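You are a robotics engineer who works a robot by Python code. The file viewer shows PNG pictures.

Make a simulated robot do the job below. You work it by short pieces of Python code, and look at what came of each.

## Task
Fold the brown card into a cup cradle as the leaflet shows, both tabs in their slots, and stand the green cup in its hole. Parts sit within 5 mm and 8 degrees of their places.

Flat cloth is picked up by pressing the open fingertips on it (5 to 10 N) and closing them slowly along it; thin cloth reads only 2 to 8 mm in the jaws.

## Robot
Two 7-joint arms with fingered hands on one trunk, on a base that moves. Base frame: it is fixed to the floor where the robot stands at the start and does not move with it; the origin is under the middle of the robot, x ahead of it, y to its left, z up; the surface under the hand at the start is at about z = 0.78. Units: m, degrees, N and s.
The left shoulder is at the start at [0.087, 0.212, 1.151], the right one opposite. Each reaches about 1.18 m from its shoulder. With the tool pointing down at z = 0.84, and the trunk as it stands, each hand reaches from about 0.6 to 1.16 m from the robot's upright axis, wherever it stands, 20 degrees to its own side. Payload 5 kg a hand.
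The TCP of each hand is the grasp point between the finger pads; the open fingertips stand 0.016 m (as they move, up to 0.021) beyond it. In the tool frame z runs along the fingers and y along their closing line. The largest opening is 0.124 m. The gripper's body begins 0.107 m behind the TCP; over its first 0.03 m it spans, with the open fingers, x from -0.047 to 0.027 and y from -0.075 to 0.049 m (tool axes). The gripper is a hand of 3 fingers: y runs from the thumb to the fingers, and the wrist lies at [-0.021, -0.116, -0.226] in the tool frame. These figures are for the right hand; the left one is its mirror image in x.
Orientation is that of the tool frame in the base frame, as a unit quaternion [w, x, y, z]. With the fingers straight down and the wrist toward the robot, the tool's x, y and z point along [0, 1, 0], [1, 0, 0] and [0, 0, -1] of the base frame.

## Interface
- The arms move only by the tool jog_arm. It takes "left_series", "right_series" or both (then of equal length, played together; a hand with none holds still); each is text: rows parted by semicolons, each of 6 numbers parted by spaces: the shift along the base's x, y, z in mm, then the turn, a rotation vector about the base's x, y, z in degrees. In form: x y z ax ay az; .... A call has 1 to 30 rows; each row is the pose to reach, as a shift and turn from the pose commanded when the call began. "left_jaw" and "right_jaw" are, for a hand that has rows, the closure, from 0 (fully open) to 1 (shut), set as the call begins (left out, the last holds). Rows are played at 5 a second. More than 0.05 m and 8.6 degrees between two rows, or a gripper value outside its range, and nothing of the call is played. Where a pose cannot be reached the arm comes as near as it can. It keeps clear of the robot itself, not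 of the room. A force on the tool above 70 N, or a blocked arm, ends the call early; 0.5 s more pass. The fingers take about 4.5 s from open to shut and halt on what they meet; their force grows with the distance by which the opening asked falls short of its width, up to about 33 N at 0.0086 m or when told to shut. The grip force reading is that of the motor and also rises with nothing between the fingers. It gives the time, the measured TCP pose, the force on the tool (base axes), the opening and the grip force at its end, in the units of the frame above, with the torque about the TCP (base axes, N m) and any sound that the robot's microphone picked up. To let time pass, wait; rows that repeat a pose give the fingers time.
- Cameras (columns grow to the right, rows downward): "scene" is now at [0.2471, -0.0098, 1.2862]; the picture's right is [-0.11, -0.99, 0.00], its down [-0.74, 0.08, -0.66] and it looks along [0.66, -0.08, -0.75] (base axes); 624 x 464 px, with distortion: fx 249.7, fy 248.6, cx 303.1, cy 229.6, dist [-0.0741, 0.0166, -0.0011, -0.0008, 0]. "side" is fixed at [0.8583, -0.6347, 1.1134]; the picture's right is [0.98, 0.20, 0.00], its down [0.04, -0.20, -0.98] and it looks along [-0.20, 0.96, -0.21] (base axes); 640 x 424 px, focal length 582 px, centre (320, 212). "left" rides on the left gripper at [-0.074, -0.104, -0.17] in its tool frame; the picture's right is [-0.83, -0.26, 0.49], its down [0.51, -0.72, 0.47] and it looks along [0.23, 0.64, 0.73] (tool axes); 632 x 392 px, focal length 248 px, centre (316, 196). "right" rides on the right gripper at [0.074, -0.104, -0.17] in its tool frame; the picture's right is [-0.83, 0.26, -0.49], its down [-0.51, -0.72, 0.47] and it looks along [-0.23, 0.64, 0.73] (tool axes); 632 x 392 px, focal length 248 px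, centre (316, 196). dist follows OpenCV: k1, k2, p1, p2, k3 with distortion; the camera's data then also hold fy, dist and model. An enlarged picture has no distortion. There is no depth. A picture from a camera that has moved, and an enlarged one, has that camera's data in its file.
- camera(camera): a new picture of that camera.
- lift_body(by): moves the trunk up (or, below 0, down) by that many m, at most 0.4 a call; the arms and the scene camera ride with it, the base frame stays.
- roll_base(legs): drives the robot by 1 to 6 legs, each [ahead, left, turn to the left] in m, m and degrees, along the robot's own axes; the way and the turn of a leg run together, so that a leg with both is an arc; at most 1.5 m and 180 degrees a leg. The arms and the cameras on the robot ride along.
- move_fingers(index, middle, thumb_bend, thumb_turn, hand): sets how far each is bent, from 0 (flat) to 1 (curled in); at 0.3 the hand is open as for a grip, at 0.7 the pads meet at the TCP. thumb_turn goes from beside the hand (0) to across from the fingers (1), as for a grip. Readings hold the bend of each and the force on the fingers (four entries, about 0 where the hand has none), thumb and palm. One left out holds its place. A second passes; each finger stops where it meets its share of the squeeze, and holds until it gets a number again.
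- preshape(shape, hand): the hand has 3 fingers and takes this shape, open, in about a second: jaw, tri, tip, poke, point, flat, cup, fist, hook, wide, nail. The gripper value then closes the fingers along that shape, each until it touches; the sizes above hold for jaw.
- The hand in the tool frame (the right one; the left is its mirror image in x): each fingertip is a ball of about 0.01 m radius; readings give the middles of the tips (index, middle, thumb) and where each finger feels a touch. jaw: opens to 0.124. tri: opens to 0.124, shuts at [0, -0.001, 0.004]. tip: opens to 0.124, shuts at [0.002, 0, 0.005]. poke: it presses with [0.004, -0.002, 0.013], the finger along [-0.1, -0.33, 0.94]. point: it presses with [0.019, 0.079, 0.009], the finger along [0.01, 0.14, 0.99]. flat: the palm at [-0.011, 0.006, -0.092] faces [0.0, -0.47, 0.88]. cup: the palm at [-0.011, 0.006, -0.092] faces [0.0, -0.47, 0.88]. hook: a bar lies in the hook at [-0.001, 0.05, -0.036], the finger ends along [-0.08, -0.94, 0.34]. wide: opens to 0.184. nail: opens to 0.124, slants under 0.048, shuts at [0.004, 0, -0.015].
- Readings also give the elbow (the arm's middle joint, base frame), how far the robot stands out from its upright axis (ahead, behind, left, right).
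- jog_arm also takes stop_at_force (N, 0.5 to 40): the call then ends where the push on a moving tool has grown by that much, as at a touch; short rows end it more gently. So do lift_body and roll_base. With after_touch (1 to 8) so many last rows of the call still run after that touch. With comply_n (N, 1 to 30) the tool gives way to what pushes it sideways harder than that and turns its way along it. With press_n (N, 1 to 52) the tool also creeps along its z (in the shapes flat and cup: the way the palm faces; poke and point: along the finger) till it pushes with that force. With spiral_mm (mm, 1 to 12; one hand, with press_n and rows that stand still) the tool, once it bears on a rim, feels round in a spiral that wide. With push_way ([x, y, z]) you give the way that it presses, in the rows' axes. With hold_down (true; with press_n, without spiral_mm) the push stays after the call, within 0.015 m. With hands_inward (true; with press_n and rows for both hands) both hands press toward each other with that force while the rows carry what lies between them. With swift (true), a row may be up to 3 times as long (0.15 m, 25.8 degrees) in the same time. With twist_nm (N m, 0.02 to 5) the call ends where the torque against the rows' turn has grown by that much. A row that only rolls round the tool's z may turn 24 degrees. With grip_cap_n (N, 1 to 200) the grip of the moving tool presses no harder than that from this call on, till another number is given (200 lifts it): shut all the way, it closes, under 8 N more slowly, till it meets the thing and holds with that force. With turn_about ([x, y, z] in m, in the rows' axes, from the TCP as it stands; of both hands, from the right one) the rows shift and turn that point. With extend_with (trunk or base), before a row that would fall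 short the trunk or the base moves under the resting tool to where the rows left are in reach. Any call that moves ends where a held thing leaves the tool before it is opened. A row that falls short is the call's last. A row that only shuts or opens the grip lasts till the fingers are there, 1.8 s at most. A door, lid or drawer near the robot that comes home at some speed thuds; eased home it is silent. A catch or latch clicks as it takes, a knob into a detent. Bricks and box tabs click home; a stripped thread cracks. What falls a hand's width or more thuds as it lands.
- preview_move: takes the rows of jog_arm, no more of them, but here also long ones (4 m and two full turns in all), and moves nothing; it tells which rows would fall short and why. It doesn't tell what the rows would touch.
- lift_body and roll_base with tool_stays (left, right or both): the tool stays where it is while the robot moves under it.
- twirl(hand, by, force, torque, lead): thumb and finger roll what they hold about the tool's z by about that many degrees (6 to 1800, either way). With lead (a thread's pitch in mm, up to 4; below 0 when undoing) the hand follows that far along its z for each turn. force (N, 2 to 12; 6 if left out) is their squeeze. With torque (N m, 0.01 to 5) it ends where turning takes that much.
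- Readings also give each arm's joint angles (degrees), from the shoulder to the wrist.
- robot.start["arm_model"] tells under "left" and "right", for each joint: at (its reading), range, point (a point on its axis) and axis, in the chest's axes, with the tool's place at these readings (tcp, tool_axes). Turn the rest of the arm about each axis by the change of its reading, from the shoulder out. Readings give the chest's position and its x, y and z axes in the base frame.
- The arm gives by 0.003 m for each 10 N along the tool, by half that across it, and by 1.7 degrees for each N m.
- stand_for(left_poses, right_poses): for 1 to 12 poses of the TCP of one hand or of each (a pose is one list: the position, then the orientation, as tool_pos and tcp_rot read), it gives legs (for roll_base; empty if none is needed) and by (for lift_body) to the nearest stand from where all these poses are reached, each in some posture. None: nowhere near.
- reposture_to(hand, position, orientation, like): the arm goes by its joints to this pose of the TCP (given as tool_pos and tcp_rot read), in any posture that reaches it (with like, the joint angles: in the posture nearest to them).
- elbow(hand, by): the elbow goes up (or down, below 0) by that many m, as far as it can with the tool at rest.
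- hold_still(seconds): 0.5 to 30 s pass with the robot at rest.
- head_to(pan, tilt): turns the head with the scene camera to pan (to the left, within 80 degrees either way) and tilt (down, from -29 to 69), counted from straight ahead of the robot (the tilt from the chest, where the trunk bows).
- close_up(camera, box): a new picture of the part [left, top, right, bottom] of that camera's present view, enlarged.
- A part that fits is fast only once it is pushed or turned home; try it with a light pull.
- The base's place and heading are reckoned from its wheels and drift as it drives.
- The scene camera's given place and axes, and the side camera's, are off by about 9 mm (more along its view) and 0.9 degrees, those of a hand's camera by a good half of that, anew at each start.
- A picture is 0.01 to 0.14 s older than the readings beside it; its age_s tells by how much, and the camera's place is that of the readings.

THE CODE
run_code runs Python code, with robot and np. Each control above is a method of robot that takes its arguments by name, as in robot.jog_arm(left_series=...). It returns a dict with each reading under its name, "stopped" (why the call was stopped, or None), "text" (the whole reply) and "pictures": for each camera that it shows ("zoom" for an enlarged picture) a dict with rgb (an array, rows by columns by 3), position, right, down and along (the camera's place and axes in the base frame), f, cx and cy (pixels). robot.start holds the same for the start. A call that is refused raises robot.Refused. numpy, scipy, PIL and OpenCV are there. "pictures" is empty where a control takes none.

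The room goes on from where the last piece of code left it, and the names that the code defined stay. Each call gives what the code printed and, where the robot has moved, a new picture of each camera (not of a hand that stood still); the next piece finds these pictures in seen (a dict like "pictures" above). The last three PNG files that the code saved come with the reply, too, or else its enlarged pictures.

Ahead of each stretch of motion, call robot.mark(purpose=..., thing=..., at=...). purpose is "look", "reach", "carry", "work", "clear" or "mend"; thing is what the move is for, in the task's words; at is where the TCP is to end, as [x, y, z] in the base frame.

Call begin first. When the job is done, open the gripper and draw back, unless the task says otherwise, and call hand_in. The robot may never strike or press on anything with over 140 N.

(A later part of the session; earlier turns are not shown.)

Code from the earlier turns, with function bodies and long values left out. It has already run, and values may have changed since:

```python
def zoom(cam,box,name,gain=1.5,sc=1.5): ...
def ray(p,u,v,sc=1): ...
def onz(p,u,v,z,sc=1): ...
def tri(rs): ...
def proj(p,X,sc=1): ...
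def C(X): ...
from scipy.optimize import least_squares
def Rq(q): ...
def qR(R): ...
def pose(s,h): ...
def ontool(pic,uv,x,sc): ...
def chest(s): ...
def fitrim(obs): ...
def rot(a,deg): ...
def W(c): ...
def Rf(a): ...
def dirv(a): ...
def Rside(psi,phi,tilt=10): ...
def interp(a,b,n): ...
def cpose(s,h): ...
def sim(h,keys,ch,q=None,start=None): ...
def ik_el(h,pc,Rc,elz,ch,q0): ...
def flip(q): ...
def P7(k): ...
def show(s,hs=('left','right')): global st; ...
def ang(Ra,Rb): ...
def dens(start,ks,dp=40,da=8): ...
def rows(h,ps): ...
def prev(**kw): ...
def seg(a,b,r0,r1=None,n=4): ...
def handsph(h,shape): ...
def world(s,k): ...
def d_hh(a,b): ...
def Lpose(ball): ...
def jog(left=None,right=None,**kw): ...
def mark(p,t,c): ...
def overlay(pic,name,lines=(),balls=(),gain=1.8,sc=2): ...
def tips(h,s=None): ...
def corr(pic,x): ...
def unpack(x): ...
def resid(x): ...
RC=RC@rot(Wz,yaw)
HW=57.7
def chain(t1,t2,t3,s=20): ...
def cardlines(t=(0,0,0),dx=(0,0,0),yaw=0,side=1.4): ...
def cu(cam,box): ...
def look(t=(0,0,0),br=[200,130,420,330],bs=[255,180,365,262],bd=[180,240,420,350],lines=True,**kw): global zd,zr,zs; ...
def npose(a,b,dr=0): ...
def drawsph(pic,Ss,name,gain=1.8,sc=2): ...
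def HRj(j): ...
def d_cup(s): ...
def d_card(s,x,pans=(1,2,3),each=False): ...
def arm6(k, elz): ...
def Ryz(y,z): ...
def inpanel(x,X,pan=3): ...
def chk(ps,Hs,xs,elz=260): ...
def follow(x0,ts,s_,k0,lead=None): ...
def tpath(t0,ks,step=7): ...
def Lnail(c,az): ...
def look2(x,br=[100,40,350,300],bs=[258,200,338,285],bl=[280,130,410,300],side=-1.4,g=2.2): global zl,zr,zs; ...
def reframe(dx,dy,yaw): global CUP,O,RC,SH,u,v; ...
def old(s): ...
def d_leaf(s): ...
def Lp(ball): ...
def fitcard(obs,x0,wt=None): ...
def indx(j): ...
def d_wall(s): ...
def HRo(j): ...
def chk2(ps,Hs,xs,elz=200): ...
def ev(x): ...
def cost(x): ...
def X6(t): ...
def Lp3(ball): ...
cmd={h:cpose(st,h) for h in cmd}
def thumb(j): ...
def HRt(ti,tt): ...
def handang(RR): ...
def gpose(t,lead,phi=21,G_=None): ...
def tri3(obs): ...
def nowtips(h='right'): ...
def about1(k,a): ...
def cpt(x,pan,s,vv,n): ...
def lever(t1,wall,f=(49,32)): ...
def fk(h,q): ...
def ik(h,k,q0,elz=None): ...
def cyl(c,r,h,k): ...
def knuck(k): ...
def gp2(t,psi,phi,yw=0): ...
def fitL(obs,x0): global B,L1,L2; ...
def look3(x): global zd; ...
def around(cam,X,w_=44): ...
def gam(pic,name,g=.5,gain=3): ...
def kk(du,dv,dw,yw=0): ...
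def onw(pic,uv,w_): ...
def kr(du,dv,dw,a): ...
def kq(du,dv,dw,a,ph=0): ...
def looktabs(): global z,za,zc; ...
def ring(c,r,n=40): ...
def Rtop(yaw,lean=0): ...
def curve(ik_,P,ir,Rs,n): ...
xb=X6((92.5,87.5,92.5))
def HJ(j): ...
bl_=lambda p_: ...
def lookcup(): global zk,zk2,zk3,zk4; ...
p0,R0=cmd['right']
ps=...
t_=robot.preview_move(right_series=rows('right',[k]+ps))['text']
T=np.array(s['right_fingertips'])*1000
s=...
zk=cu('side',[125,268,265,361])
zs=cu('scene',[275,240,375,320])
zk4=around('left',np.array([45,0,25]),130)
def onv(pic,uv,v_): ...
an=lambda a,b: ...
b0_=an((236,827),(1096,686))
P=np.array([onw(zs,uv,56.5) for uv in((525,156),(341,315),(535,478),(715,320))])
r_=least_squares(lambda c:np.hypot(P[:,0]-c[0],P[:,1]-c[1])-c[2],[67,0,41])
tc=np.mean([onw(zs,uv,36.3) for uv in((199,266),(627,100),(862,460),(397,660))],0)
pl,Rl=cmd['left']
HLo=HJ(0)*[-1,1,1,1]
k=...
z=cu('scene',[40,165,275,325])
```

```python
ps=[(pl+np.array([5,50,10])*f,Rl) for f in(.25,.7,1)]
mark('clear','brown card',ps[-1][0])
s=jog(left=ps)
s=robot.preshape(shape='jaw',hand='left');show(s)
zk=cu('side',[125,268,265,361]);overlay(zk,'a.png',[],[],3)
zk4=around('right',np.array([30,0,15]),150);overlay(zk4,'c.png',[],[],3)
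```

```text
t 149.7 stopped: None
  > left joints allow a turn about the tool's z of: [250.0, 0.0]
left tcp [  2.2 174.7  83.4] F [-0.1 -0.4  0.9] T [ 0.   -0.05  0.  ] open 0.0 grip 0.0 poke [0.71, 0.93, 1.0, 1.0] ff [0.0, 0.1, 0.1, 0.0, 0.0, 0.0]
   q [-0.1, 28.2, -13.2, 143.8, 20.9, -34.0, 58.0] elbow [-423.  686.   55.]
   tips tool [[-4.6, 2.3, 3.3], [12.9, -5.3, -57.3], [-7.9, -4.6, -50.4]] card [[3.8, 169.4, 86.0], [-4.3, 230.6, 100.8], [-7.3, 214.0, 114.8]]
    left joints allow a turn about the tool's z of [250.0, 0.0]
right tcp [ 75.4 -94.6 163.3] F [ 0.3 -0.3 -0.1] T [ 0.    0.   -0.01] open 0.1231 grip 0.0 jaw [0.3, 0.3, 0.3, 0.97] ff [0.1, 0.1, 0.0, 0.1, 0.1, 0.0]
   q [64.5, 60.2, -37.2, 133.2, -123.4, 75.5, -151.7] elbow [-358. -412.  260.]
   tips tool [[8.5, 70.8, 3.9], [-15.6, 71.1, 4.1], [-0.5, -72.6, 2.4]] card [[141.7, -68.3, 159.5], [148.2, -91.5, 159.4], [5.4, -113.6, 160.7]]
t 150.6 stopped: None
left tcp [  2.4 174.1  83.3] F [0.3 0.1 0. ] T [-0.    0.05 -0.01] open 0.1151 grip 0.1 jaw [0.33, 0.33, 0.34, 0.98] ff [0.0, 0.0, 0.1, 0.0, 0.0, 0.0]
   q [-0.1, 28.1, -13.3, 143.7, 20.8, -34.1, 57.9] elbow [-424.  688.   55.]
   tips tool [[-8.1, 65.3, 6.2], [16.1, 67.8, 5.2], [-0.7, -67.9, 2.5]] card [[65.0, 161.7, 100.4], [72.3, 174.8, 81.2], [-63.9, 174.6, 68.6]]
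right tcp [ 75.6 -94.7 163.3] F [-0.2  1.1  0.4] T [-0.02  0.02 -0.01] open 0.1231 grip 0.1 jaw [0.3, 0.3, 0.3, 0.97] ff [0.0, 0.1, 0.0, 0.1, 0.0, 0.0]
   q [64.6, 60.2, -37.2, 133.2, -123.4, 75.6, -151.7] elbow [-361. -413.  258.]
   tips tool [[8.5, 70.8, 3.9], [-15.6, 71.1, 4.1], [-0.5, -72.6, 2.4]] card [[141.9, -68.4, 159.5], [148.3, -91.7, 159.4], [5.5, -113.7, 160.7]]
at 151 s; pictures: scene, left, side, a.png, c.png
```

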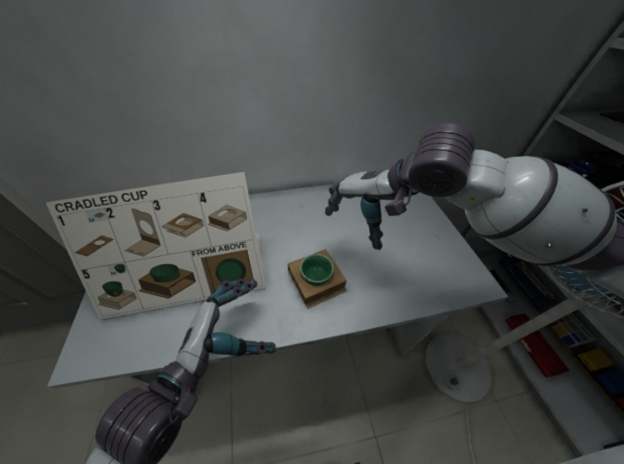

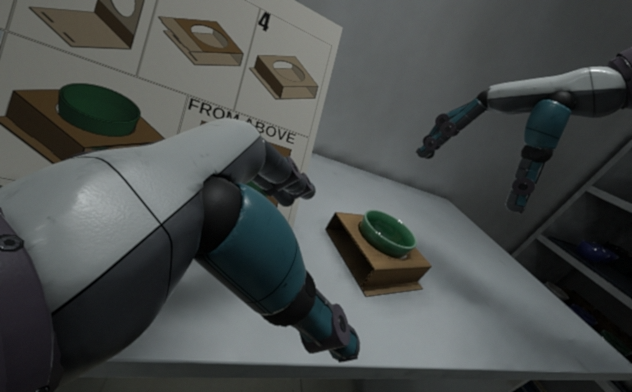

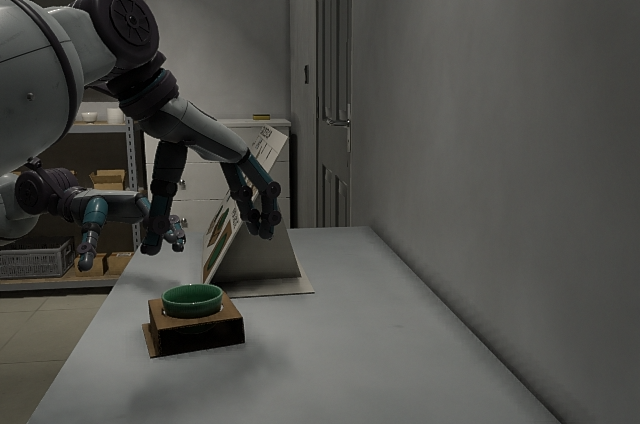

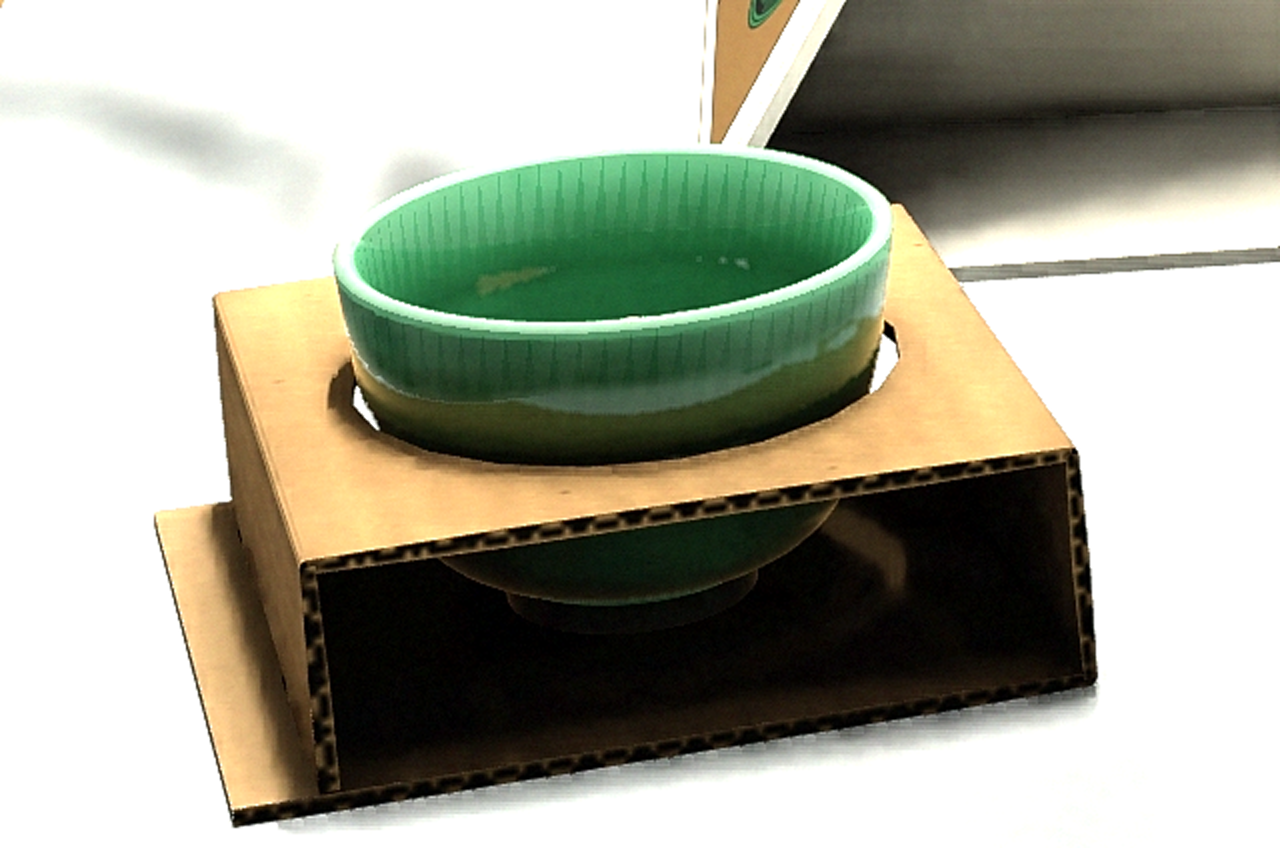

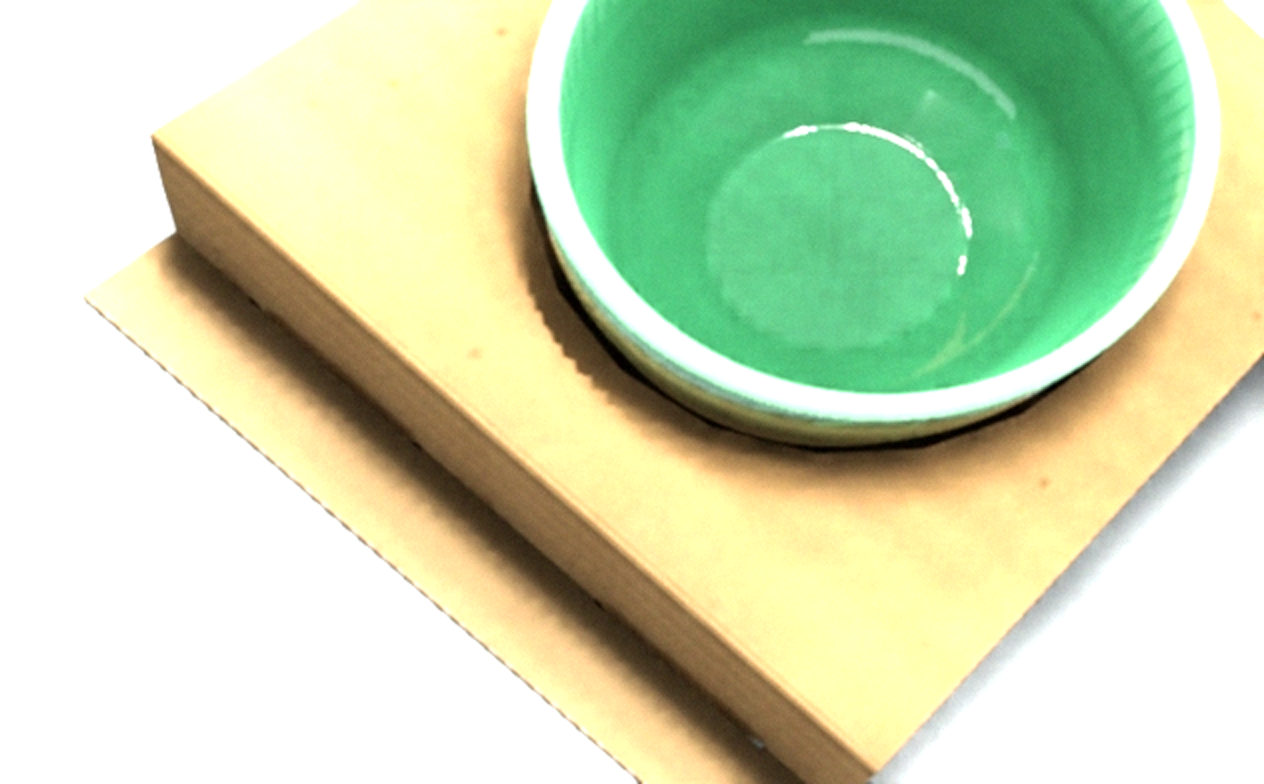

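Request:
hand_in()

```text
Handed in.
```

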